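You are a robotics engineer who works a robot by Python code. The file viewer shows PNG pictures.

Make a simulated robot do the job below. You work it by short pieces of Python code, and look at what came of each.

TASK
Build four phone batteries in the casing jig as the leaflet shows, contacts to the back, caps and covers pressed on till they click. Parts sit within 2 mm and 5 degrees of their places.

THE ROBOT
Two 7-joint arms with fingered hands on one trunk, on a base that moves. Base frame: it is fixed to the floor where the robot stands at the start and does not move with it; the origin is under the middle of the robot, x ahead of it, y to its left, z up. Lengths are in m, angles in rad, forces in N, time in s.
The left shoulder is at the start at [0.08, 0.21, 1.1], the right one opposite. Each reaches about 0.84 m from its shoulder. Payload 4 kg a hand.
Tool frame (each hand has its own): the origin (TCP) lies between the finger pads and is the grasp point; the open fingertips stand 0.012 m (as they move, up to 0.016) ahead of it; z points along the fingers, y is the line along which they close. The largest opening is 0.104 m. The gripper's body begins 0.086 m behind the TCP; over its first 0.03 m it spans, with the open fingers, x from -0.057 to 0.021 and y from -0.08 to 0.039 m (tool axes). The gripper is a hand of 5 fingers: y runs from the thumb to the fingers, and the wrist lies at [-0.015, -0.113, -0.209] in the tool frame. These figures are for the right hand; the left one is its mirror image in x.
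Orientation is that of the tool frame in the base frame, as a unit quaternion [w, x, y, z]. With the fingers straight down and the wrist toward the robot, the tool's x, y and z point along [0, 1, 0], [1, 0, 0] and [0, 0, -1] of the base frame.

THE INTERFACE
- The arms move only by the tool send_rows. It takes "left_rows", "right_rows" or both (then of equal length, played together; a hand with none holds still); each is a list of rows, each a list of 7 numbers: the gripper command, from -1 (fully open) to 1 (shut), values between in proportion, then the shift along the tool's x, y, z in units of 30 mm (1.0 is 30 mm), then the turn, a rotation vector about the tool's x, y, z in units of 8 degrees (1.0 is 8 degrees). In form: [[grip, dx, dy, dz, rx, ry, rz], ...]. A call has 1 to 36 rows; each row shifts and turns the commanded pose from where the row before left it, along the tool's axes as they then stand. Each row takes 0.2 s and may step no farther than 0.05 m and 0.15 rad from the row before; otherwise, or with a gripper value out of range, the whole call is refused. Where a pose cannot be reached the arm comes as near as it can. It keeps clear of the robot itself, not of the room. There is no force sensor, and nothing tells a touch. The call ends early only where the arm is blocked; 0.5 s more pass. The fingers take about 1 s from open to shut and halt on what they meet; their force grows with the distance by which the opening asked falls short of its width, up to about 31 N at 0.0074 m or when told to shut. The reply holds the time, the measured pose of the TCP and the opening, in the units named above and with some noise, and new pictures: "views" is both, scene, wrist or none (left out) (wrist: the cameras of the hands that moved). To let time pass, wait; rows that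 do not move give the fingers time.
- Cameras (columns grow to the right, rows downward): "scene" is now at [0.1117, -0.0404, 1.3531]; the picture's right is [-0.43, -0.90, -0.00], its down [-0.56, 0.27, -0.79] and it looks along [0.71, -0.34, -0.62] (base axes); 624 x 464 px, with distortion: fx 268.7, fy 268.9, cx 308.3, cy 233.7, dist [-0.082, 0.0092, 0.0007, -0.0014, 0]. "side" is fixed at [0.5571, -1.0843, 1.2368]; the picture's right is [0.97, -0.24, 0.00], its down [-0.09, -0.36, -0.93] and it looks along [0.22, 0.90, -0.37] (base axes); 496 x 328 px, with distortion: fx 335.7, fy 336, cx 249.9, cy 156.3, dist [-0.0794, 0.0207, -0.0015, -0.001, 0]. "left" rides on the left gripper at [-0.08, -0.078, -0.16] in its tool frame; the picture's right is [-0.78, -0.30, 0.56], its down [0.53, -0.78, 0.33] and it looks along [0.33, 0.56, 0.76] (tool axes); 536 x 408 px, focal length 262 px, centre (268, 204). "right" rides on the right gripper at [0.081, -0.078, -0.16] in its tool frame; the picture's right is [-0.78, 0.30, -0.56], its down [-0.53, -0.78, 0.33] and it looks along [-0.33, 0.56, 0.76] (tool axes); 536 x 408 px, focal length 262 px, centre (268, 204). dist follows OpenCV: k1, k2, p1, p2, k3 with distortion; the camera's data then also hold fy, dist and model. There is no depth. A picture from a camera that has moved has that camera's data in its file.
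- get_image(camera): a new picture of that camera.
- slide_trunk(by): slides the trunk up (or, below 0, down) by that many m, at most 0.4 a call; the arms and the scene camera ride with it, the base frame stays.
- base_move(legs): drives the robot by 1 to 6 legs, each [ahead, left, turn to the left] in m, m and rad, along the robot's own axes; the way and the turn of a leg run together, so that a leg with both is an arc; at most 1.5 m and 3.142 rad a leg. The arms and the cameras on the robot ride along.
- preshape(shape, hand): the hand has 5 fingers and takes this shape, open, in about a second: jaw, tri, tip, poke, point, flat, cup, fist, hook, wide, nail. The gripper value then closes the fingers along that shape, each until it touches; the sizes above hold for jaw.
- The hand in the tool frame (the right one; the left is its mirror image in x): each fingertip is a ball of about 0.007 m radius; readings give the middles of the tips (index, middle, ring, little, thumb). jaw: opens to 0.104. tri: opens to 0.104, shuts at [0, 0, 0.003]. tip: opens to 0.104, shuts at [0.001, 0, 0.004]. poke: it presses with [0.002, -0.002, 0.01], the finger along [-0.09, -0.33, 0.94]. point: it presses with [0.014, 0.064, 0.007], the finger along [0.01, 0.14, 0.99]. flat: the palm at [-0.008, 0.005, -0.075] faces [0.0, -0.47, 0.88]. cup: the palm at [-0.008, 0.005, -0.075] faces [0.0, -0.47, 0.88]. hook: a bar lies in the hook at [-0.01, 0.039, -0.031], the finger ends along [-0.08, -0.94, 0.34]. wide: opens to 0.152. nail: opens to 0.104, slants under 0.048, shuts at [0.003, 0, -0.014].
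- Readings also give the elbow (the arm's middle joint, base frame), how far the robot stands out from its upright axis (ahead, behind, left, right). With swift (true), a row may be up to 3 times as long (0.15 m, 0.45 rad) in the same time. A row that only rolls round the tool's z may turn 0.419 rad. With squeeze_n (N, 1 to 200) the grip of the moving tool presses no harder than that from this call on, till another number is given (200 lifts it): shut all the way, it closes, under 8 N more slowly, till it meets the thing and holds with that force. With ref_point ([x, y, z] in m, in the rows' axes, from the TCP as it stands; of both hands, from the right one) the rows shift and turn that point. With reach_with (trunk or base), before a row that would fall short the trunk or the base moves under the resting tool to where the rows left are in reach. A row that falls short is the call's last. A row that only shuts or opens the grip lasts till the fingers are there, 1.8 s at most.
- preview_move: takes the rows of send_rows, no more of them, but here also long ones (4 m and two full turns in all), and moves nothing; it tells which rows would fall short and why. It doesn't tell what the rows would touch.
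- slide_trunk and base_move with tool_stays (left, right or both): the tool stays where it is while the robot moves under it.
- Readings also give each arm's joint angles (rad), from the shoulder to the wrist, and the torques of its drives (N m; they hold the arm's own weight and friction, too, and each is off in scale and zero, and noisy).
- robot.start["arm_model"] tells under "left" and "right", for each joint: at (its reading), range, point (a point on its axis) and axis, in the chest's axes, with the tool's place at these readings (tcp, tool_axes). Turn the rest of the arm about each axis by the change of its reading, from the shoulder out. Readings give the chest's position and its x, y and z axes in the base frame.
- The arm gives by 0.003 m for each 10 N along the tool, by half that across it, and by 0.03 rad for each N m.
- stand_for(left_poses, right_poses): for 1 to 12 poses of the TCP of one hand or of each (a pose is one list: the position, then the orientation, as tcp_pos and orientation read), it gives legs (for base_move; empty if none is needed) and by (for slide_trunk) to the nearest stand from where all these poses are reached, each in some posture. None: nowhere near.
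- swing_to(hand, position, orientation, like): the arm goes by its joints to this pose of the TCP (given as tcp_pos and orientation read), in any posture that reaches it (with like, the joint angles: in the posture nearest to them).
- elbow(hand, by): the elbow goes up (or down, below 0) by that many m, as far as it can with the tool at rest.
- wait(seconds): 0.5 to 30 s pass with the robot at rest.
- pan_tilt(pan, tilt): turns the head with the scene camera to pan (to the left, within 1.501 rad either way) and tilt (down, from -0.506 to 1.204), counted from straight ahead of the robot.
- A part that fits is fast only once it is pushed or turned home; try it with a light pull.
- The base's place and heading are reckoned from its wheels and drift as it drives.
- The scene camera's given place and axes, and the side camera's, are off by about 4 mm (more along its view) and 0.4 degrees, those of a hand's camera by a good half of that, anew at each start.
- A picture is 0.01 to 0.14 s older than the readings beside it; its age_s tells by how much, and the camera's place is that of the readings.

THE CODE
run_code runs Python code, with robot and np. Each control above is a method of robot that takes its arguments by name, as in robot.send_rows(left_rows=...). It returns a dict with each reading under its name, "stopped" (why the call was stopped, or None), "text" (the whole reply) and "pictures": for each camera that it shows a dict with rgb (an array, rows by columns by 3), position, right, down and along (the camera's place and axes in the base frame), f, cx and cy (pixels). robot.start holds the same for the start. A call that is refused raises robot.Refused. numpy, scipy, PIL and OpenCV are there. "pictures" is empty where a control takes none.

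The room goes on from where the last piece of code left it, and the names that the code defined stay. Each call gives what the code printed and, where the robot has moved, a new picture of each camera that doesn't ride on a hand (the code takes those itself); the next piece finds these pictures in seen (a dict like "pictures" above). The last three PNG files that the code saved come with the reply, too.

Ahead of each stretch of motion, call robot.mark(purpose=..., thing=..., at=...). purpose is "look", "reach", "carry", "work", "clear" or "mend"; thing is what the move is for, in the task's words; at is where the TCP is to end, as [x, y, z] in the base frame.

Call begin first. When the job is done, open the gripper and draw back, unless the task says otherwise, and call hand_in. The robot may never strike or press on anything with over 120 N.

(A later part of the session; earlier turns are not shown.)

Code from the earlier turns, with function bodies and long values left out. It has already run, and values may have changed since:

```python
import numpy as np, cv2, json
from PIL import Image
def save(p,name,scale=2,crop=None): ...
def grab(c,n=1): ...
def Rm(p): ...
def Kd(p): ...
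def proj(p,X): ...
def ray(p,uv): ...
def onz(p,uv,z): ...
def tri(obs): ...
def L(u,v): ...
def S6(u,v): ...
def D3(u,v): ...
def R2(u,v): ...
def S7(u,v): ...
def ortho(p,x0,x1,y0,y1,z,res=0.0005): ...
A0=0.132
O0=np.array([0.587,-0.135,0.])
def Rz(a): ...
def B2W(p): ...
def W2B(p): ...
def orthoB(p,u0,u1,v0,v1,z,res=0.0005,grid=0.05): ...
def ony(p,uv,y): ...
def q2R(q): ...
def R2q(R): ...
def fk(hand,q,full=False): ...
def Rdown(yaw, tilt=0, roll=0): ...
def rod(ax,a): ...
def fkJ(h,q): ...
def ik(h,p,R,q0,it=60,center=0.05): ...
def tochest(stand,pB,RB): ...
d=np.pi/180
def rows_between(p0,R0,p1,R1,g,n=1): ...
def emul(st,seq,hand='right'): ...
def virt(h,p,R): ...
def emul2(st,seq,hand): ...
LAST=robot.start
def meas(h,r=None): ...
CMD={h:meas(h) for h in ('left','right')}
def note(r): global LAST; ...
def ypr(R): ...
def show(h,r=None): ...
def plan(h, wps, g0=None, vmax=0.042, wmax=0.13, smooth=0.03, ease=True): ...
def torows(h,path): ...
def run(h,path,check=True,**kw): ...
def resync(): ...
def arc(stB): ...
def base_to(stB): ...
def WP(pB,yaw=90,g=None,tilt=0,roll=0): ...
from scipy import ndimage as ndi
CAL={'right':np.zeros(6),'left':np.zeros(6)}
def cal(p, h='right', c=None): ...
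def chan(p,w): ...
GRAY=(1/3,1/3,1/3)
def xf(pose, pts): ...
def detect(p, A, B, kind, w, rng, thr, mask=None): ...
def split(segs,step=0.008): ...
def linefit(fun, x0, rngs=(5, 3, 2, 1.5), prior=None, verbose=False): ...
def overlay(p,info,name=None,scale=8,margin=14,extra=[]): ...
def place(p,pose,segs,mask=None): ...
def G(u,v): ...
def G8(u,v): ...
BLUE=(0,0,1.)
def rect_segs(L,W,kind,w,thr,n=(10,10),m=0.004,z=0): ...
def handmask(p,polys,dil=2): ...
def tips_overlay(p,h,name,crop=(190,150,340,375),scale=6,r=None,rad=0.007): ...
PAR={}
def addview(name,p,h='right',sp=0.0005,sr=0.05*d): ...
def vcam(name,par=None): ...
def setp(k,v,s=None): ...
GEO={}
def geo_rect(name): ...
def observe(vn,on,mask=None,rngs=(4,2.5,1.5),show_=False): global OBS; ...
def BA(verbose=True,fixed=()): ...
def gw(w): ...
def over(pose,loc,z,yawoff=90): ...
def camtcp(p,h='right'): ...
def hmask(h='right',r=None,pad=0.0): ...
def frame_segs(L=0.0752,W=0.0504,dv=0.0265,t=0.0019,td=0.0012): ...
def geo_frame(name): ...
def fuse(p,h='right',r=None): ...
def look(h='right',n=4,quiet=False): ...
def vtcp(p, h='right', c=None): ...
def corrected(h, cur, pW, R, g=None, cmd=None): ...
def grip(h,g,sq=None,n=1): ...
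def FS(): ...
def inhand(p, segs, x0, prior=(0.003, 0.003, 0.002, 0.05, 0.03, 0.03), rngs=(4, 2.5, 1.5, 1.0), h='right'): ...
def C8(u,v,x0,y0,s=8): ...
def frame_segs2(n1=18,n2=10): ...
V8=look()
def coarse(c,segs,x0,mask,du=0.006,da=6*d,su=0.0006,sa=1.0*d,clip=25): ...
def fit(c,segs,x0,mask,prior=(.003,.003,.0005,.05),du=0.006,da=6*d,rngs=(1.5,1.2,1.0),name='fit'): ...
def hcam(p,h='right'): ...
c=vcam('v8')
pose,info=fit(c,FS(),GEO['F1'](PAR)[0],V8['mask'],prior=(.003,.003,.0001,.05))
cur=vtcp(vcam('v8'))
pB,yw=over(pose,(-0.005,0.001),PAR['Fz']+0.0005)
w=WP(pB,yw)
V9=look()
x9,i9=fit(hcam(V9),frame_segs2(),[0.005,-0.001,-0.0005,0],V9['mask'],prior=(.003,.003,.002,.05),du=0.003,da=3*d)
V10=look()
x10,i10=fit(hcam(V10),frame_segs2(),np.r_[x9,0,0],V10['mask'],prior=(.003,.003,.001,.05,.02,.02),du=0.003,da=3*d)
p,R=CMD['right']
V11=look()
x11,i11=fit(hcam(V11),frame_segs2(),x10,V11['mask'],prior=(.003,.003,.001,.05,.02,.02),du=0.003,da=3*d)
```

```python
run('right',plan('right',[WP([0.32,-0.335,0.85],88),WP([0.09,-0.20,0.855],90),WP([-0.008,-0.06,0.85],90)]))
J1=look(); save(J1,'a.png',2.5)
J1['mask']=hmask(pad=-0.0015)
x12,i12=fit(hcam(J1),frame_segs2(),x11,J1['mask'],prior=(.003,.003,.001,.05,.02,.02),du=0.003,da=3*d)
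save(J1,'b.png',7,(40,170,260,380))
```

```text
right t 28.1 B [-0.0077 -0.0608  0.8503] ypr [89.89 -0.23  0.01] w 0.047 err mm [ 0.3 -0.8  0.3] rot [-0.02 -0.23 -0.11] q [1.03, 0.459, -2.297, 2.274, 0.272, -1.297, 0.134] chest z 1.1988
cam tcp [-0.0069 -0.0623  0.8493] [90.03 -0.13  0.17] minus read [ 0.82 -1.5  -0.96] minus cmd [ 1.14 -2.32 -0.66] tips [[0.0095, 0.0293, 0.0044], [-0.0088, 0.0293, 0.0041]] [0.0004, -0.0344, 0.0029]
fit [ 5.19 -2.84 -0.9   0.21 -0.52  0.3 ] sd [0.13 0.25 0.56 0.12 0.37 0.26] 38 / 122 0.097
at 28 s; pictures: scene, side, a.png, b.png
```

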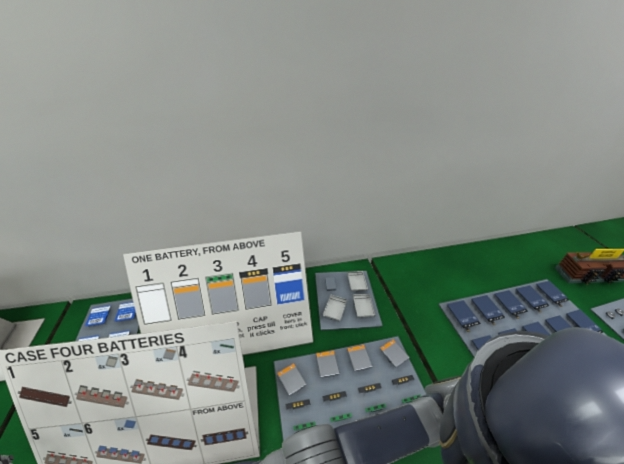

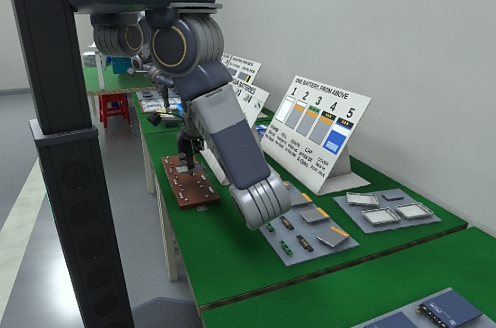

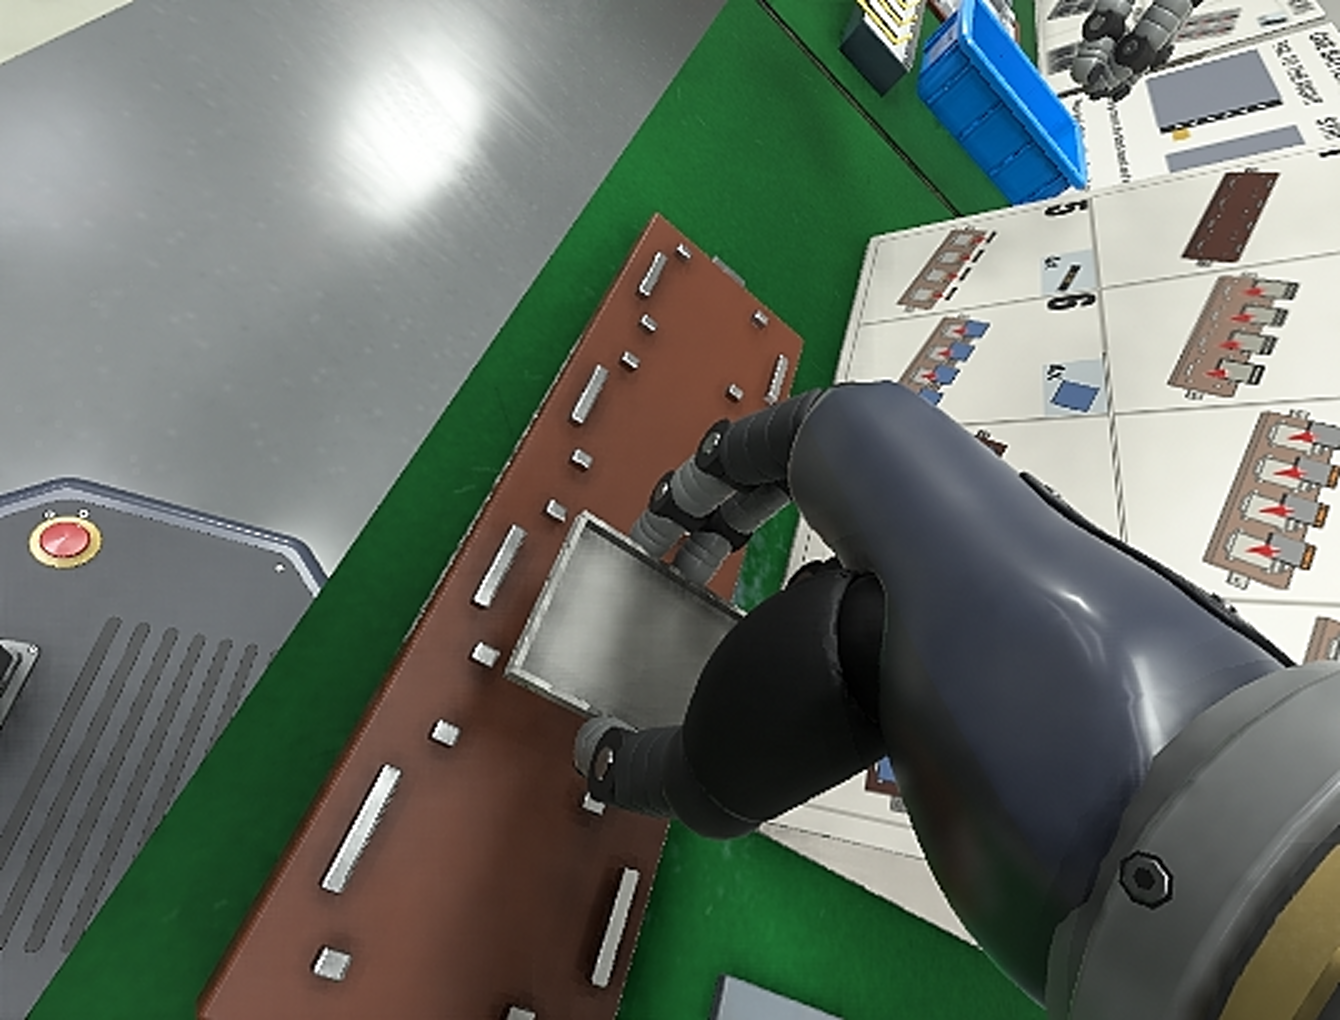

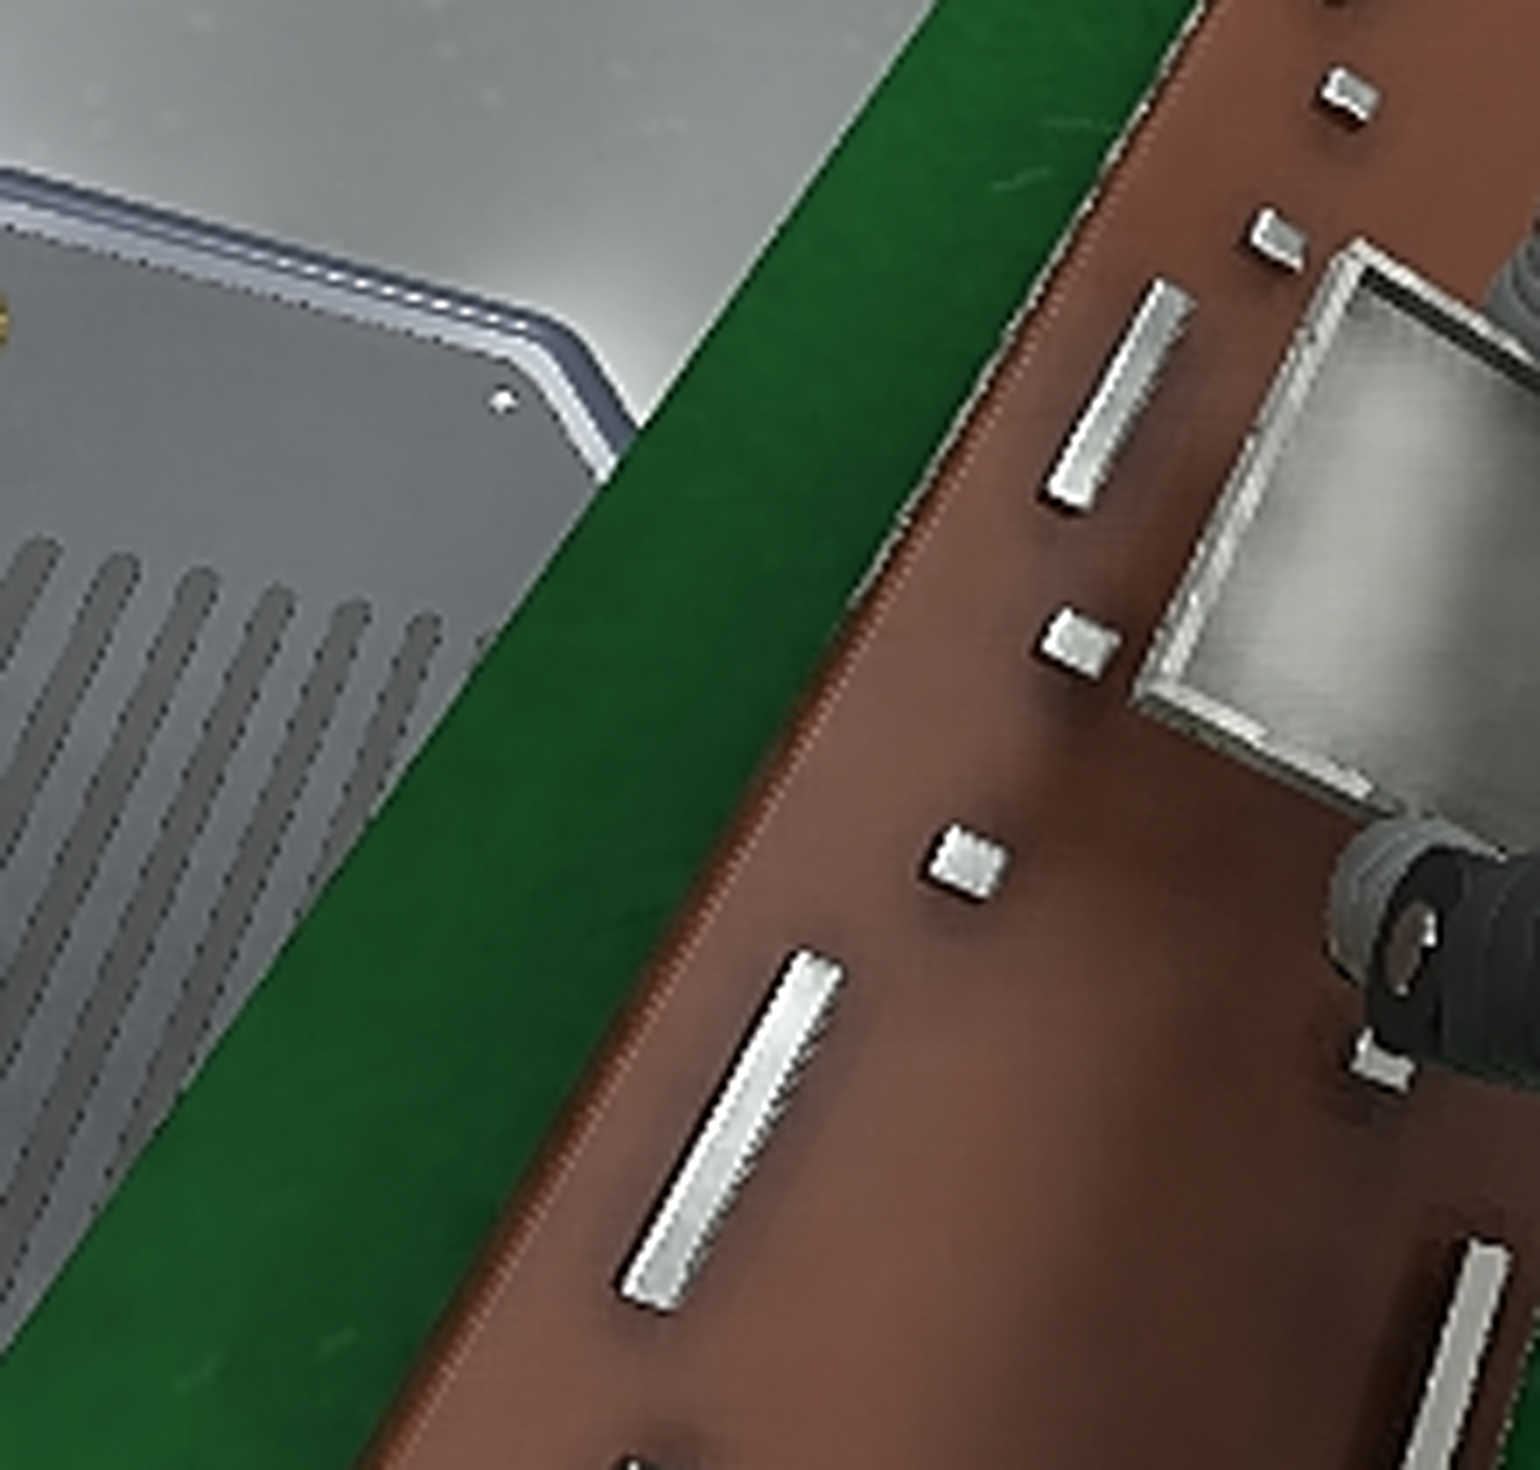

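```python
print('elbow',W2B(LAST['right_elbow']))
Image.fromarray(orthoB(cal(J1),-0.07,0.06,-0.18,0.19,0.802,0.00022,0.02)).save('a.png')
Image.fromarray(orthoB(cal(J1),-0.065,0.055,-0.18,-0.06,0.802,0.0001,0.01)).save('b.png')
L1=look('left'); save(L1,'c.png',5,(340,0,536,230))
```

```text
elbow [ 0.05169587 -0.44336101  0.937     ]
cam tcp [0.0386 0.3278 0.9301] [-50.13  -0.08 -20.2 ] minus read [ 1.29 -0.5  -0.23] minus cmd [ 1.55  0.68 -1.33] tips [[-0.0059, 0.0577, 0.0029], [0.0112, 0.0594, 0.0049]] [-0.0001, -0.0593, 0.0023]
at 28 s; pictures: a.png, b.png, c.png
```

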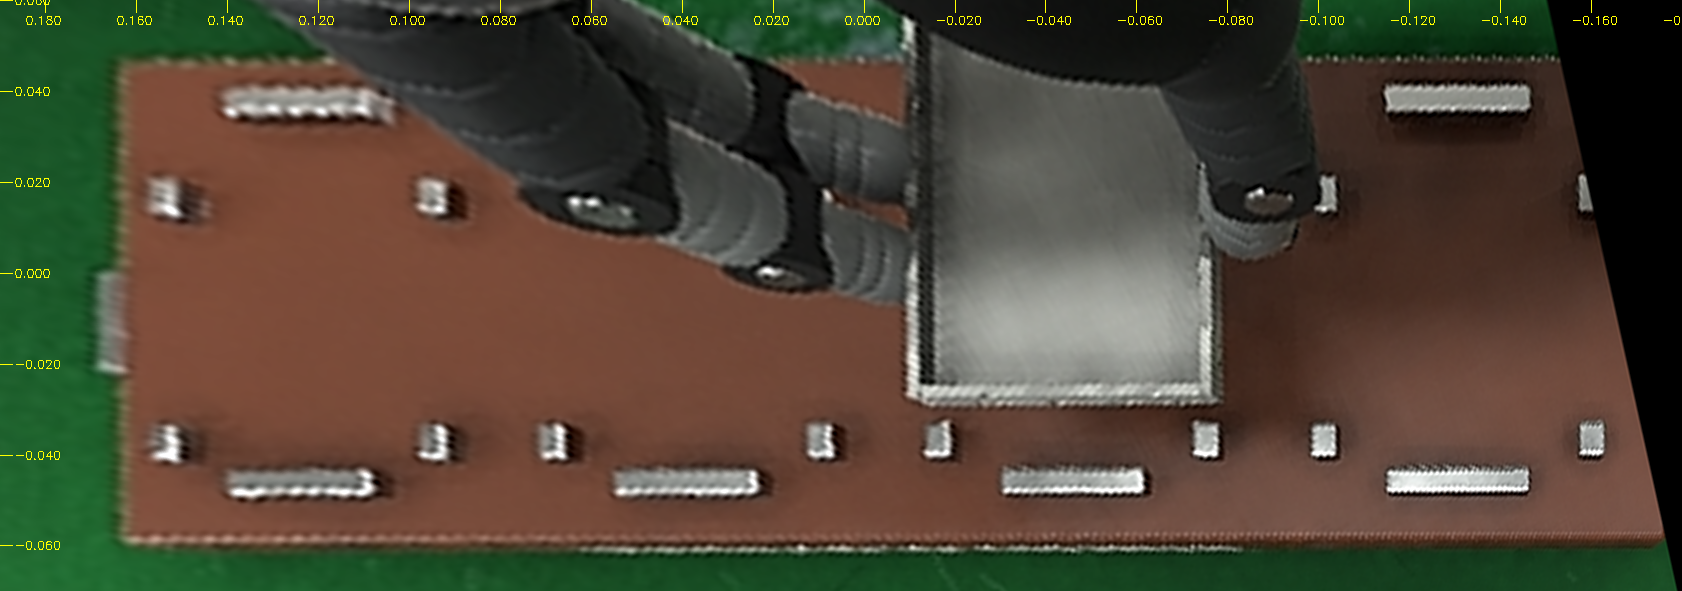

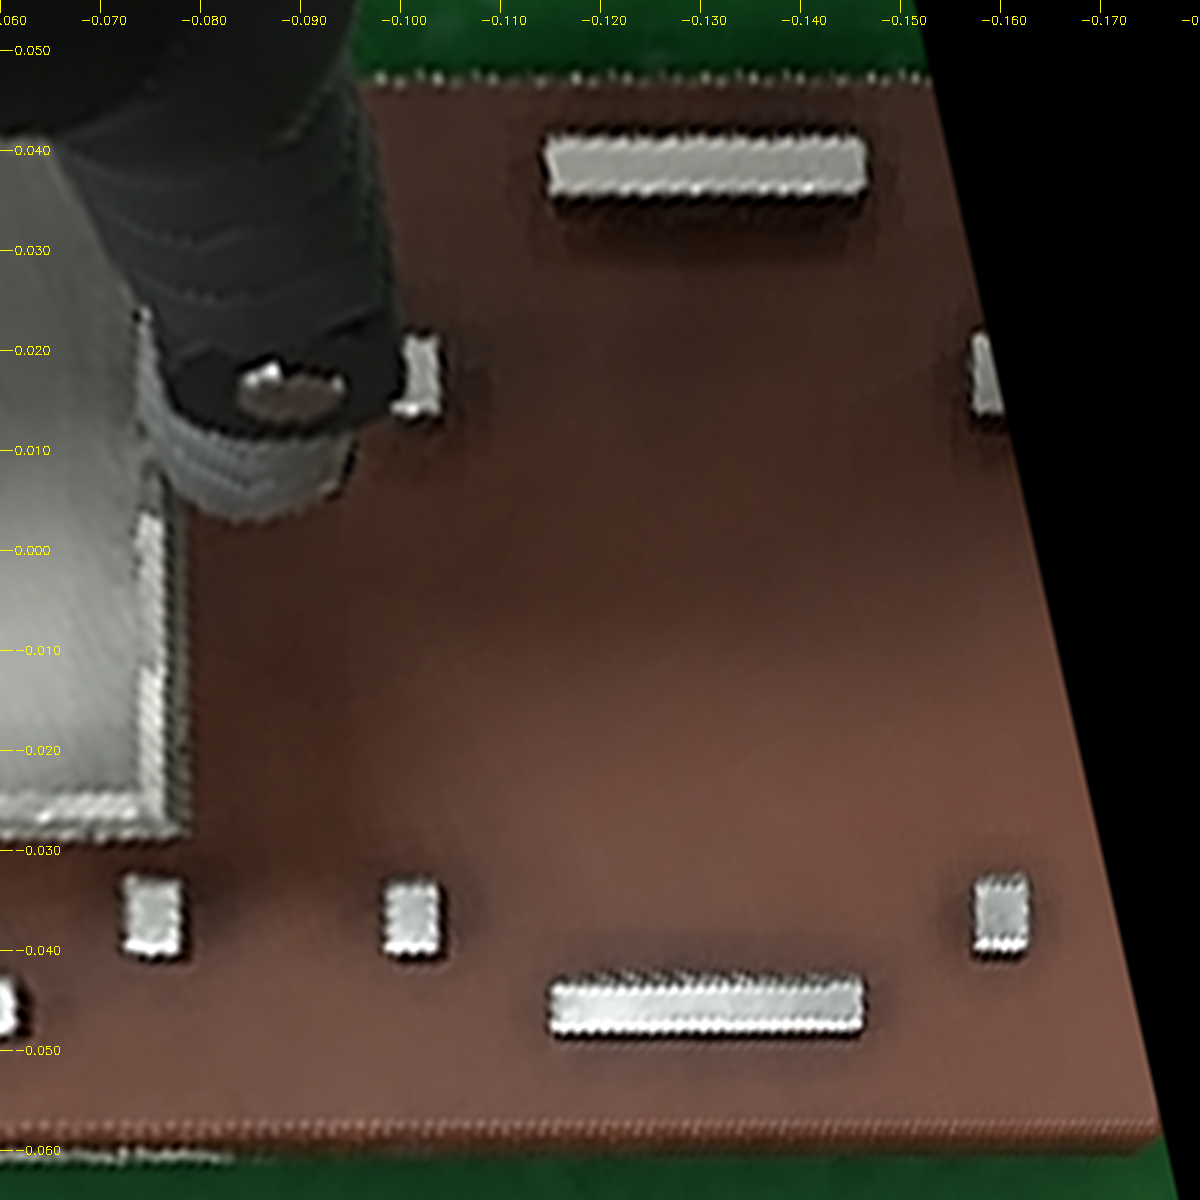

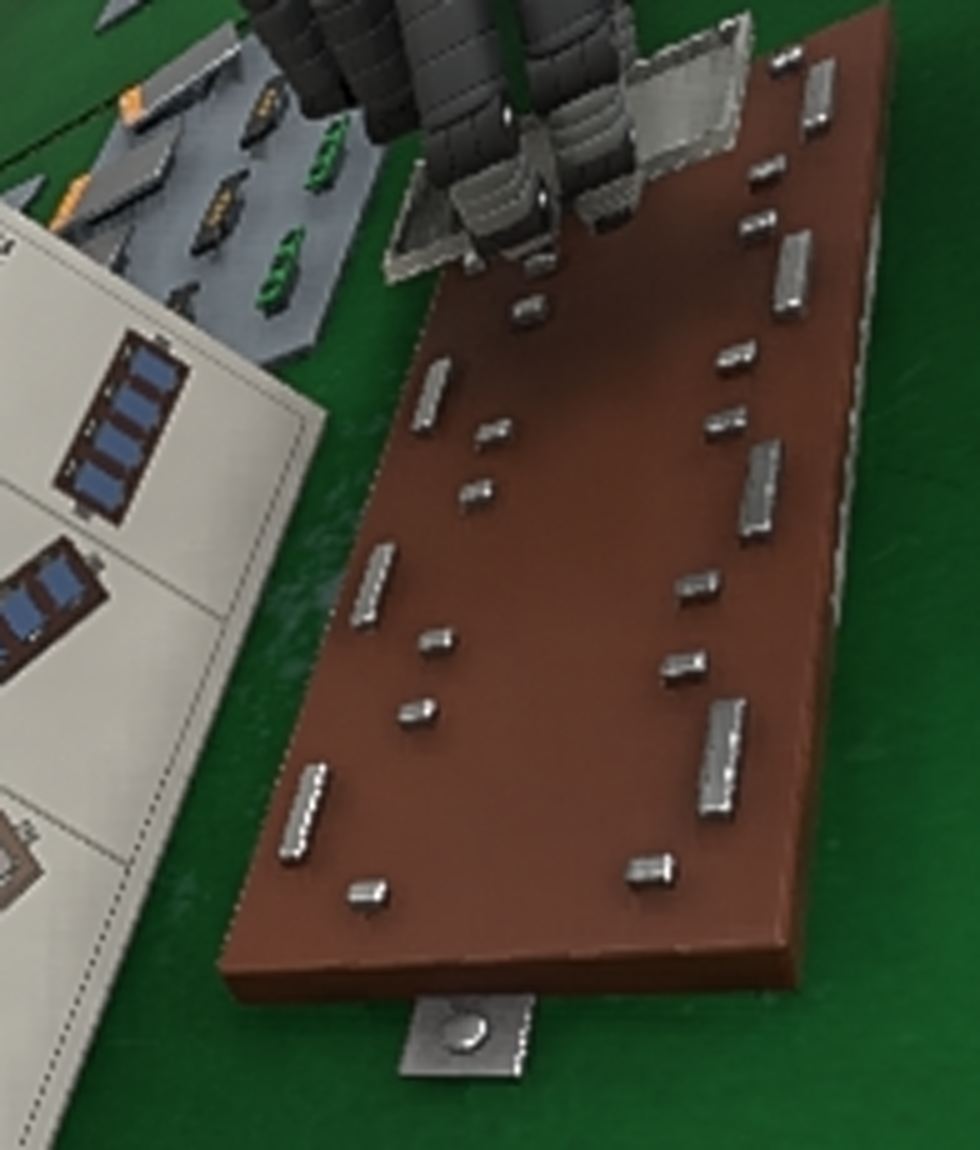

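```python
for k,v in dict(Ju=-0.0035,Jv=-0.003,Jz=0.802,Ja=0.,Jp=0.085,Jdv=0.0295,Jf=-0.033,Jb=0.021,Jbar=0.042,Jw=0.0052,Jpl=0.0072,Jbl=0.0315).items(): setp(k,v)
def block(cu,cv_,L,W,nl=1,nw=1):
    l,h=L/2,W/2; m=0.0008; S=[([-l+m,-h],[l-m,-h],nl),([l,-h+m],[l,h-m],nw),([l-m,h],[-l+m,h],nl),([-l,h-m],[-l,-h+m],nw)]
    return [([a[0]+cu,a[1]+cv_,0],[b[0]+cu,b[1]+cv_,0],'+',BLUE,12,n) for a,b,n in S]
def jig_segs(P_,nests=(0,1,2,3)):
    S=[]
    for k in nests:
        v=(1.5-k)*P_['Jp']
        for sv in (1,-1):
            for u in (P_['Jf'],P_['Jb']): S+=block(u,v+sv*P_['Jdv'],P_['Jpl'],P_['Jw'])
            S+=block(sv*P_['Jbar'],v,P_['Jw'],P_['Jbl'],1,3)
    return split(S)
GEO['J']=lambda P_:([P_['Ju'],P_['Jv'],P_['Jz'],P_['Ja']],jig_segs(P_))
def nest(k): 
    p=np.array([PAR['Ju'],PAR['Jv'],PAR['Jz']])+Rz(PAR['Ja'])@[0,(1.5-k)*PAR['Jp'],0]; return np.r_[p,PAR['Ja']]
def heldmask(p,x,L,W,H,h='right',dil=2):
    c=hcam(p,h); pts=xf(x,[[a*L/2,b*W/2,z] for a in(1,-1) for b in(1,-1) for z in(0,-H)])
    m=np.zeros((408,536),np.uint8); cv2.fillConvexPoly(m,cv2.convexHull(np.round(proj(c,pts)).astype(np.int32)),1)
    return ndi.binary_dilation(m>0,iterations=dil)|hmask(h,dict([(h+'_fingertips',p['tips'])]),pad=0.001)
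addview('j1',J1); p,info=observe('j1','J',heldmask(J1,x12,0.077,0.052,0.006),rngs=(3,2,1.2,1))
def tool_for(x,target,h='right'):
    # tool pose that puts a part with in-hand pose x at the bench pose target
    yaw=90 if h=='right' else -90
    Rx=Rz(x[3]) if len(x)==4 else cv2.Rodrigues(np.array([x[4],x[5],0.]))[0]@Rz(x[3])
    M=Rz(target[3])@Rx.T
    return B2W(np.array(target[:3])-M@np.array(x[:3])),Rz(A0)@M@Rdown(yaw*d)
t=nest(0); t[2]=0.826; pW,R=tool_for(x12[:4],t)
run('right',plan('right',[(pW,R)],vmax=0.04))
J2=look(); J2['mask']=hmask(pad=-0.0015)
x13,i13=fit(hcam(J2),frame_segs2(),x12,J2['mask'],prior=(.003,.003,.001,.05,.02,.02),du=0.002,da=2*d)
addview('j2',J2); p,info=observe('j2','J',heldmask(J2,x13,0.077,0.052,0.006),rngs=(3,2,1.2,1))
SD=BA(); overlay(p,info,'a.png',scale=3)
```

```text
j1 J 83 128 0.157 [-0.36 -0.12 -0.2   0.17]
right t 29.8 B [-0.0058  0.1266  0.8266] ypr [90.12 -0.21  0.24] w 0.047 err mm [ 2.9 -0.8 -0.3] rot [-0.24 -0.21  0.33] q [1.189, -0.531, -2.068, 1.623, -0.169, -1.297, -0.52] chest z 1.1977
cam tcp [-0.0053  0.1258  0.8271] [90.14 -0.09  0.37] minus read [ 0.51 -0.78  0.53] minus cmd [ 3.4  -1.58  0.22] tips [[0.0095, 0.0293, 0.0044], [-0.0088, 0.0293, 0.0041]] [0.0004, -0.0344, 0.0029]
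fit [ 5.47 -2.46 -1.13  0.45 -0.11 -0.19] sd [0.13 0.23 0.53 0.12 0.36 0.25] 40 / 122 0.087
j2 J 32 128 0.294 [1.   0.08 0.31 0.35]
v1 TF 40 0.14; v1 TC 15 0.06; v2 TF 28 0.06; v2 TC 9 0.25; v3 TF 14 0.03; v2 F1 43 0.1; v2 F2 39 0.12; v2 F3 57 0.14; v2 F4 57 0.11; v3 F1 33 0.09; v3 F2 35 0.19; v3 F3 57 0.1; v3 F4 32 0.12; v4 F1 28 0.08; v4 F2 30 0.19; v4 F3 57 0.14; v4 TF 10 0.03; v8 F2 27 0.2; v8 F3 57 0.13; v8 TF 14 0.06; j1 J 83 0.26; j2 J 32 0.3; tip [0.05 0.26]; tip [ 0.03 -0.06]; 
cal right [-1.53  1.17  0.25 -0.27  0.25  0.37] [0.72 0.73 1.12 0.1  0.07 0.12]
cal left [0. 0. 0. 0. 0. 0.] [2.7  2.7  2.7  0.25 0.25 0.25]
v1 [ 0.08 -0.05  0.12  0.   -0.01 -0.  ]
v2 [ 0.46  0.01 -0.26  0.    0.   -0.07]
v3 [ 0.41  0.26  0.15  0.01 -0.03  0.04]
v4 [-0.49  0.1   0.33  0.   -0.    0.01]
v8 [-0.45 -0.32 -0.34 -0.02  0.02  0.01]
j1 [ 0.39  0.06  0.05 -0.02 -0.    0.04]
j2 [-0.4  -0.06 -0.05  0.01  0.02 -0.05]
{('F1', 'u'): (np.float64(500.6), np.float64(0.79)), ('F1', 'v'): (np.float64(-337.94), np.float64(0.77)), ('F1', 'a'): (np.float64(-8.35), np.float64(3.27)), ('F2', 'u'): (np.float64(484.64), np.float64(0.86)), ('F2', 'v'): (np.float64(-420.12), np.float64(0.73)), ('F2', 'a'): (np.float64(-8.47), np.float64(2.82)), ('F3', 'u'): (np.float64(399.84), np.float64(0.66)), ('F3', 'v'): (np.float64(-322.59), np.float64(0.68)), ('F3', 'a'): (np.float64(-32.13), np.float64(2.76)), ('F4', 'u'): (np.float64(389.67), np.float64(0.75)), ('F4', 'v'): (np.float64(-407.25), np.float64(0.64)), ('F4', 'a'): (np.float64(-8.94), np.float64(2.91)), 'Fz': (np.float64(801.4), np.float64(1.32)), 'FL': (np.float64(74.89), np.float64(0.21)), 'FW': (np.float64(50.0), np.float64(0.14)), 'Fd': (np.float64(26.64), np.float64(0.09)), 'Tz': (np.float64(786.85), np.float64(1.28)), ('TF', 'u'): (np.float64(438.12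), np.float64(0.73)), ('TF', 'v'): (np.float64(-368.37), np.float64(0.67)), ('TF', 'a'): (np.float64(-8.42), np.float64(2.73)), ('TF', 'L'): (np.float64(214.07), np.float64(0.47)), ('TF', 'W'): (np.float64(174.42), np.float64(0.38)), ('TC', 'u'): (np.float64(195.67), np.float64(447.18)), ('TC', 'v'): (np.float64(-298.81), np.float64(1.1)), ('TC', 'a'): (np.float64(0.1), np.float64(2.92)), ('TC', 'L'): (np.float64(167.48), np.float64(894.35)), ('TC', 'W'): (np.float64(339.11), np.float64(0.86)), 'Ft': (np.float64(1.82), np.float64(0.02)), 'Ju': (np.float64(-3.51), np.float64(0.81)), 'Jv': (np.float64(-3.4), np.float64(0.87)), 'Jz': (np.float64(801.9), np.float64(1.43)), 'Ja': (np.float64(0.47), np.float64(2.6)), 'Jp': (np.float64(85.09), np.float64(0.34)), 'Jdv': (np.float64(29.51), np.float64(0.13)), 'Jf': (np.float64(-32.99), np.float64(0.16)), 'Jb': (np.float64(21.1), np.float64(0.19)), 'Jbar': (np.float64(42.13), np.float64(0.19)), 'Jw': (np.float64(5.22), np.float64(0.07)), 'Jpl': (np.float64(7.42), np.float64(0.12)), 'Jbl': (np.float64(31.18), np.float64(0.17))}
at 30 s; pictures: scene, side, a.png
```

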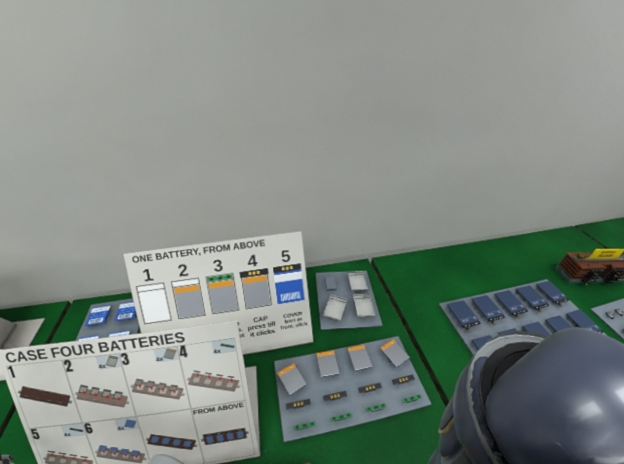

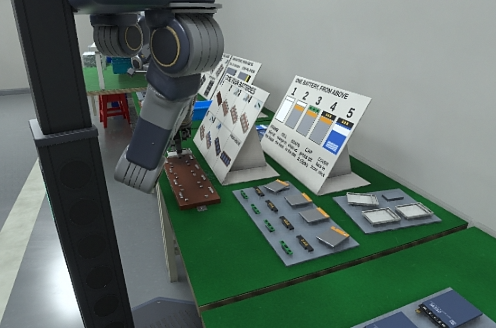

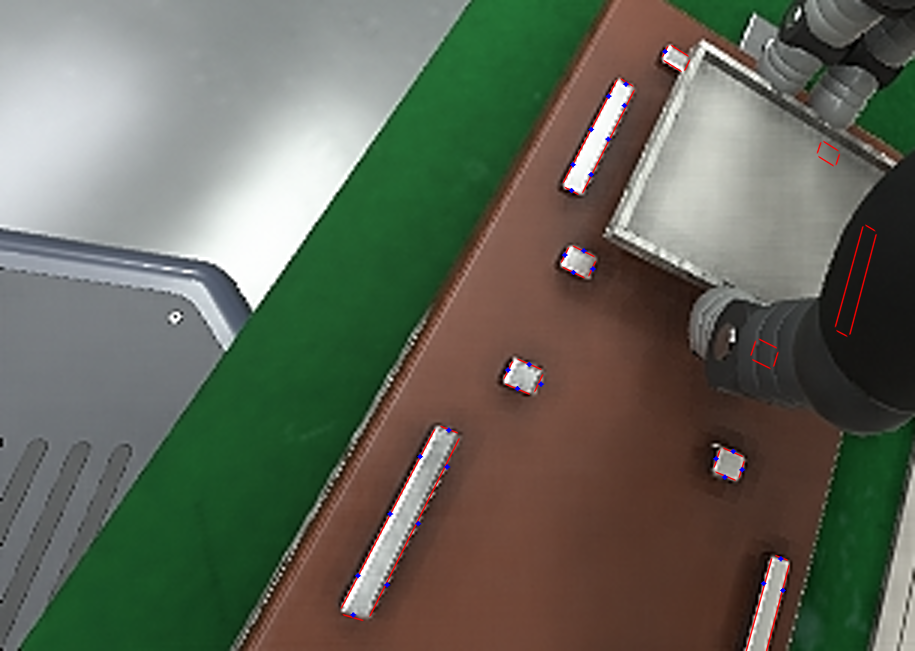

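```python
def hfun(x,c,pose):
    l,w=(PAR['FL']+PAR['Ft'])/2,(PAR['FW']+PAR['Ft'])/2; wi=w-PAR['Ft']
    return place(c,pose,split([([-l+.002,-w,-x[0]],[-0.016,-w,-x[0]],'+',GRAY,4,5),([-l,w-.002,-x[0]],[-l,-w+.002,-x[0]],'+',GRAY,4,8),([-l+.004,wi,-x[1]],[0.015,wi,-x[1]],'-',GRAY,4,8)]))
for V_,x_ in ((J1,x12),(J2,x13),(V11,x11)):
    c=hcam(V_); x,info=linefit(lambda x:hfun(x,c,x_),[0.0065,0.005],rngs=(1.5,1,1)); print('frame height, inner depth',x,info['n'],info['rms'])
overlay(c,info,'a.png')
cur=vtcp(vcam('j2')); xh=(x12[:4]+2*x13[:4])/3; t=nest(0); t[2]=PAR['Jz']-0.004+0.0118+xh[2]
pW,R=tool_for(xh,t); print(W2B(pW),W2B(cur[0]))
w=corrected('right',cur,pW,R)
run('right',plan('right',[(w[0]+[0,0,0.007],w[1]),w],vmax=0.008,smooth=0.003))
J3=look(); J3['mask']=hmask(pad=-0.0015)
x14,i14=fit(hcam(J3),frame_segs2(),x13,J3['mask'],prior=(.003,.003,.001,.05,.02,.02),du=0.002,da=2*d)
def nest_in_hand(p,k,mask,h='right',zs=0.0007):
    c=cal(p,h); t,R=vtcp(c,h); x,info=fit(c,jig_segs(PAR),GEO['J'](PAR)[0],mask,prior=(.003,.003,zs,.02),du=0.003,da=1*d,name='jig')
    n=np.r_[x[:3]+Rz(x[3])@[0,(1.5-k)*PAR['Jp'],0],x[3]]
    return n,(t,R),info,c
def held_world(x,cur,h='right'):
    M=Rz(-A0)@cur[1]@Rdown((90 if h=='right' else -90)*d).T
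    return np.r_[W2B(cur[0])+M@np.array(x[:3]),x[3]+np.arctan2(M[1,0],M[0,0])]
n,cur,info,c=nest_in_hand(J3,0,heldmask(J3,x14,0.077,0.052,0.007))
print('frame - nest',((held_world(x14,cur)-n)*[1e3,1e3,1e3,1/d]).round(2))
save(J3,'b.png',7,(160,180,330,350)); L2=grab('left',4); save(L2,'c.png',8,(370,90,520,215))
```

```text
frame height, inner depth [0.00664933 0.00455275] 21 0.122
frame height, inner depth [0.00708952 0.00494696] 21 0.174
frame height, inner depth [0.00684937 0.00498406] 21 0.105
[-0.00893229  0.12684642  0.80970377] [-0.00590423  0.12613849  0.82681293]
right t 30.8 B [-0.0105  0.1295  0.809 ] ypr [89.66 -0.13 -0.22] w 0.0467 err mm [ 1.2  1.4 -0.8] rot [-0.09 -0.26  0.29] q [1.169, -0.49, -2.07, 1.59, -0.15, -1.232, -0.483] chest z 1.1972
cam tcp [-0.0102  0.1277  0.8097] [89.72 -0.14 -0.17] minus read [ 0.36 -1.86  0.74] minus cmd [ 1.52 -0.42 -0.06] tips [[0.0095, 0.0293, 0.0044], [-0.0088, 0.0293, 0.0041]] [0.0004, -0.0344, 0.0029]
fit [ 4.98 -3.1  -0.72 -0.26  0.34 -0.08] sd [0.13 0.24 0.54 0.12 0.38 0.26] 39 / 122 0.081
jig [ -3.5   -2.86 801.85   0.16] sd [0.11 0.06 0.23 0.05] 22 / 128 0.164
frame - nest [-1.55  0.69  6.8  -0.72]
at 31 s; pictures: scene, side, a.png, b.png, c.png
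```

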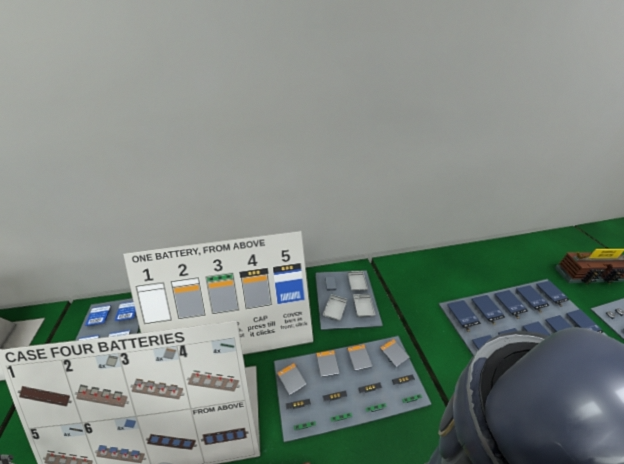

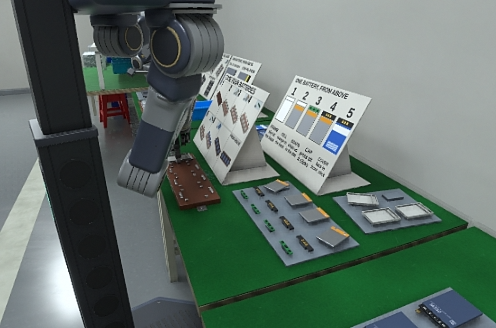

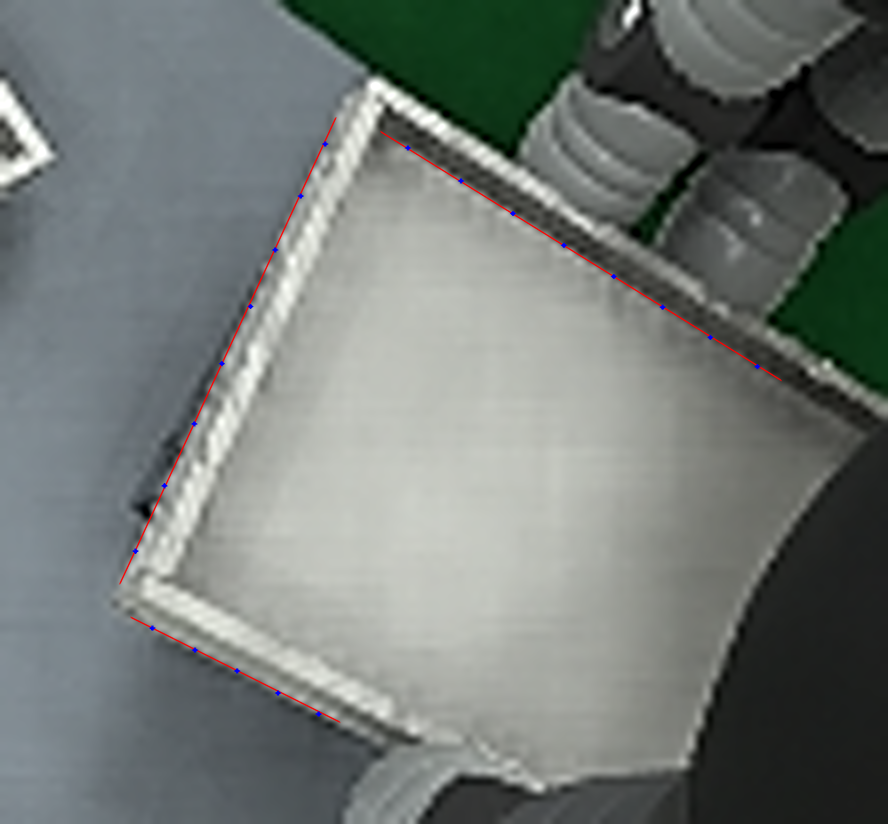

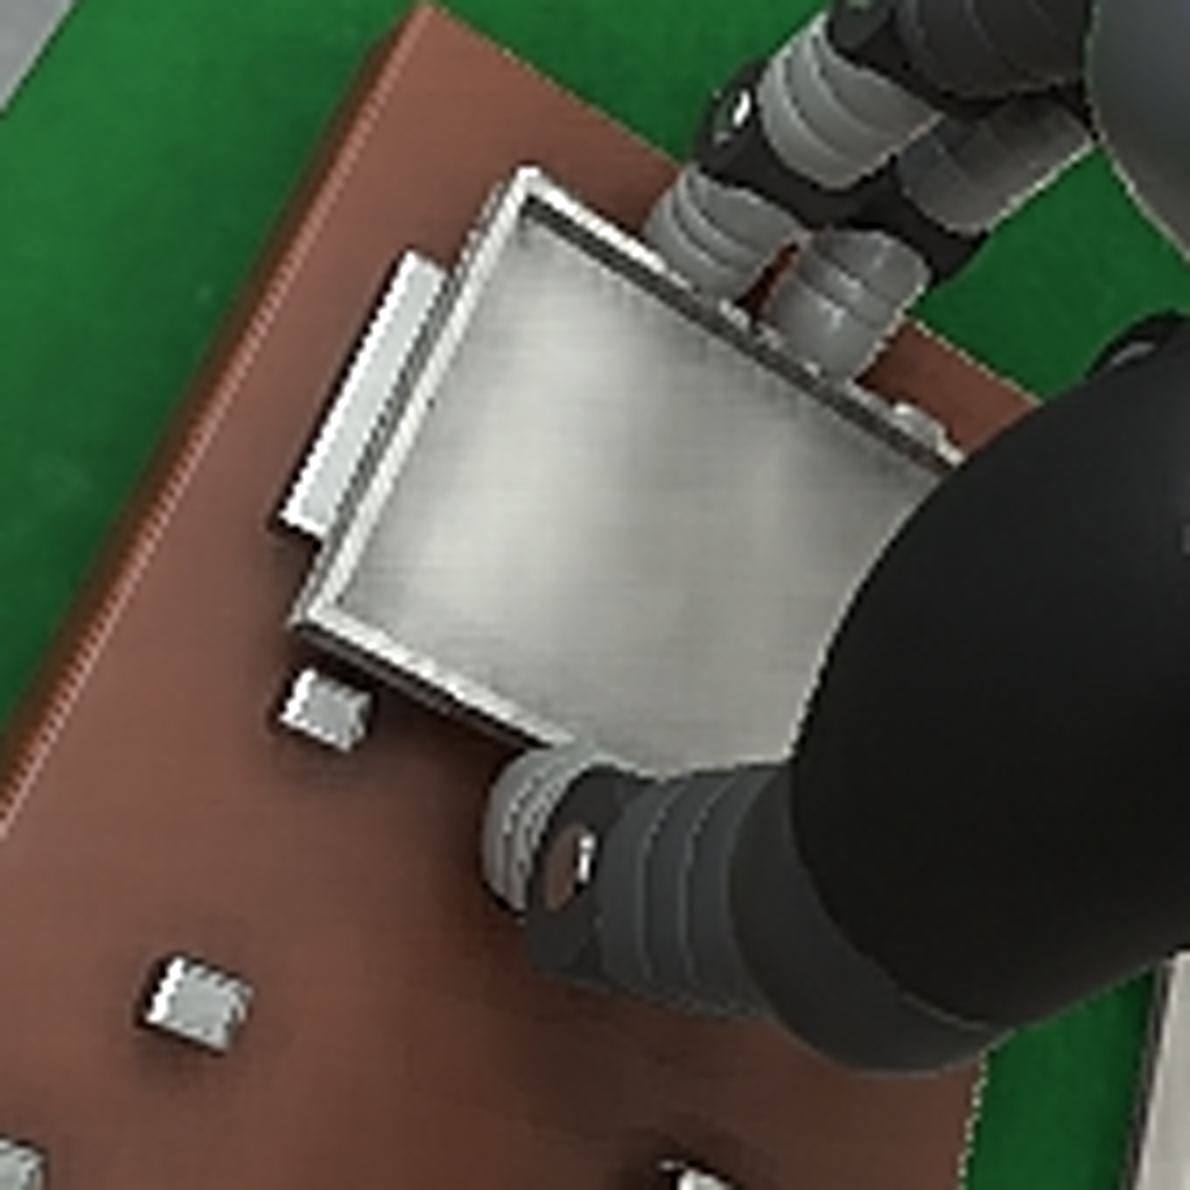

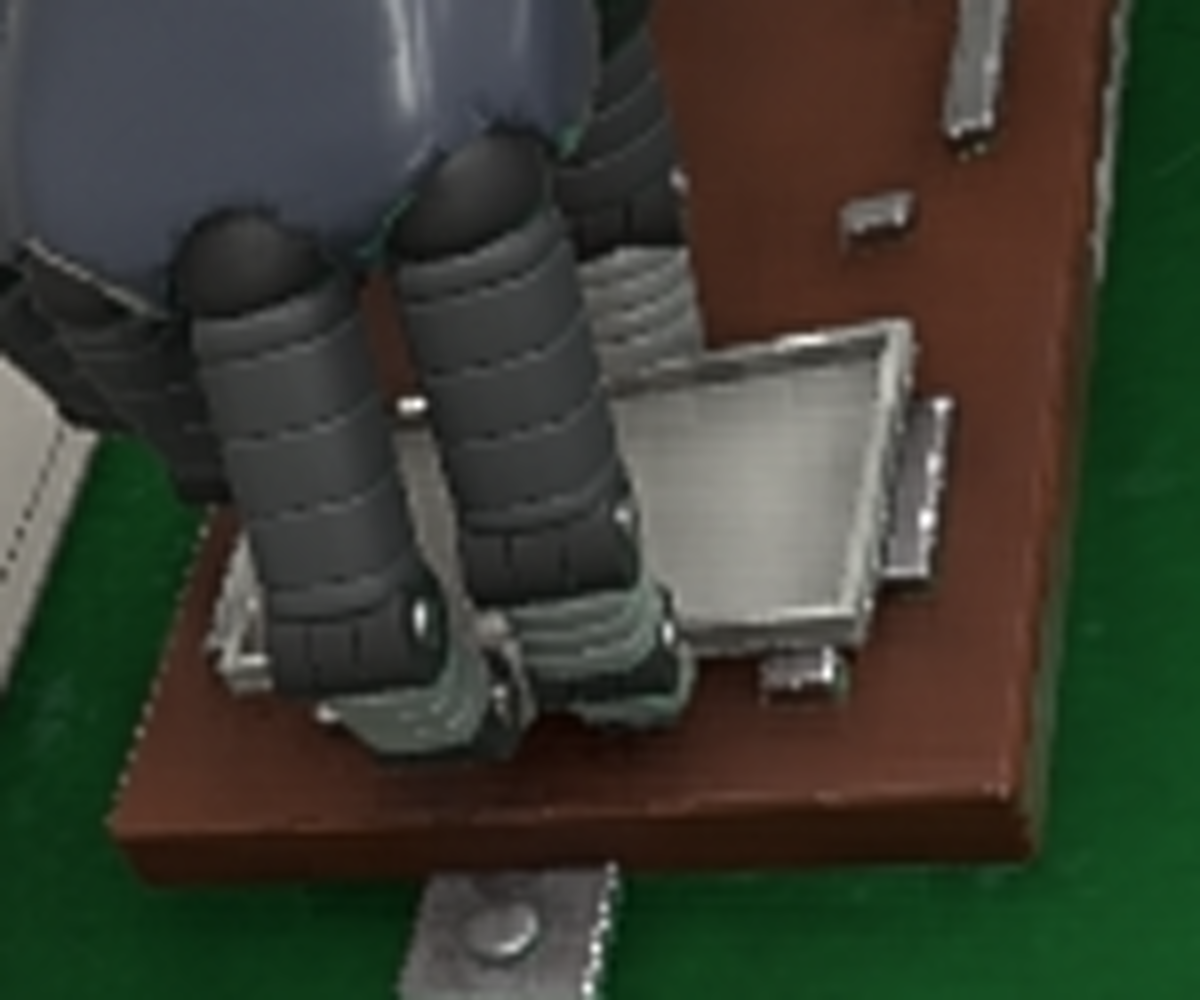

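```python
FH=0.0068
def check_frame(k,xprev):
    V=look(); V['mask']=hmask(pad=-0.0015)
    x,i=fit(hcam(V),frame_segs2(),xprev,V['mask'],prior=(.003,.003,.001,.05,.02,.02),du=0.002,da=2*d,name='held')
    n,cur,info,c=nest_in_hand(V,k,heldmask(V,x,0.077,0.052,0.007))
    e=held_world(x,cur)-n; print('frame - nest',(e*[1e3,1e3,1e3,1/d]).round(2)); return V,x,n,cur,e
t=n.copy(); t[2]+=0.0055; pW,R=tool_for(x14[:4],t); w=corrected('right',cur,pW,R)
run('right',[(w[0]+[0,0,0.0015],w[1],1.),(w[0],w[1],1.)])
J4,x15,n,cur,e=check_frame(0,x14); save(J4,'b.png',7,(160,180,330,350))
```

```text
right t 31.5 B [-0.0071  0.1274  0.8087] ypr [90.23  0.45 -0.15] w 0.0467 err mm [3.1 0.1 0.2] rot [0.03 0.19 0.14] q [1.18, -0.49, -2.065, 1.59, -0.129, -1.239, -0.504] chest z 1.1972
cam tcp [-0.0089  0.1282  0.8094] [90.12  0.37 -0.08] minus read [-1.82  0.81  0.7 ] minus cmd [1.29 0.93 0.9 ] tips [[0.0095, 0.0293, 0.0044], [-0.0088, 0.0293, 0.0041]] [0.0005, -0.0339, 0.0026]
held [ 4.98 -3.11 -0.61 -0.32  0.39 -0.71] sd [0.13 0.23 0.53 0.12 0.37 0.27] 38 / 122 0.098
jig [ -3.01  -2.36 801.96   0.18] sd [0.09 0.05 0.22 0.05] 22 / 128 0.169
frame - nest [ 0.39 -0.52  6.43 -0.33]
at 32 s; pictures: scene, side, b.png
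```

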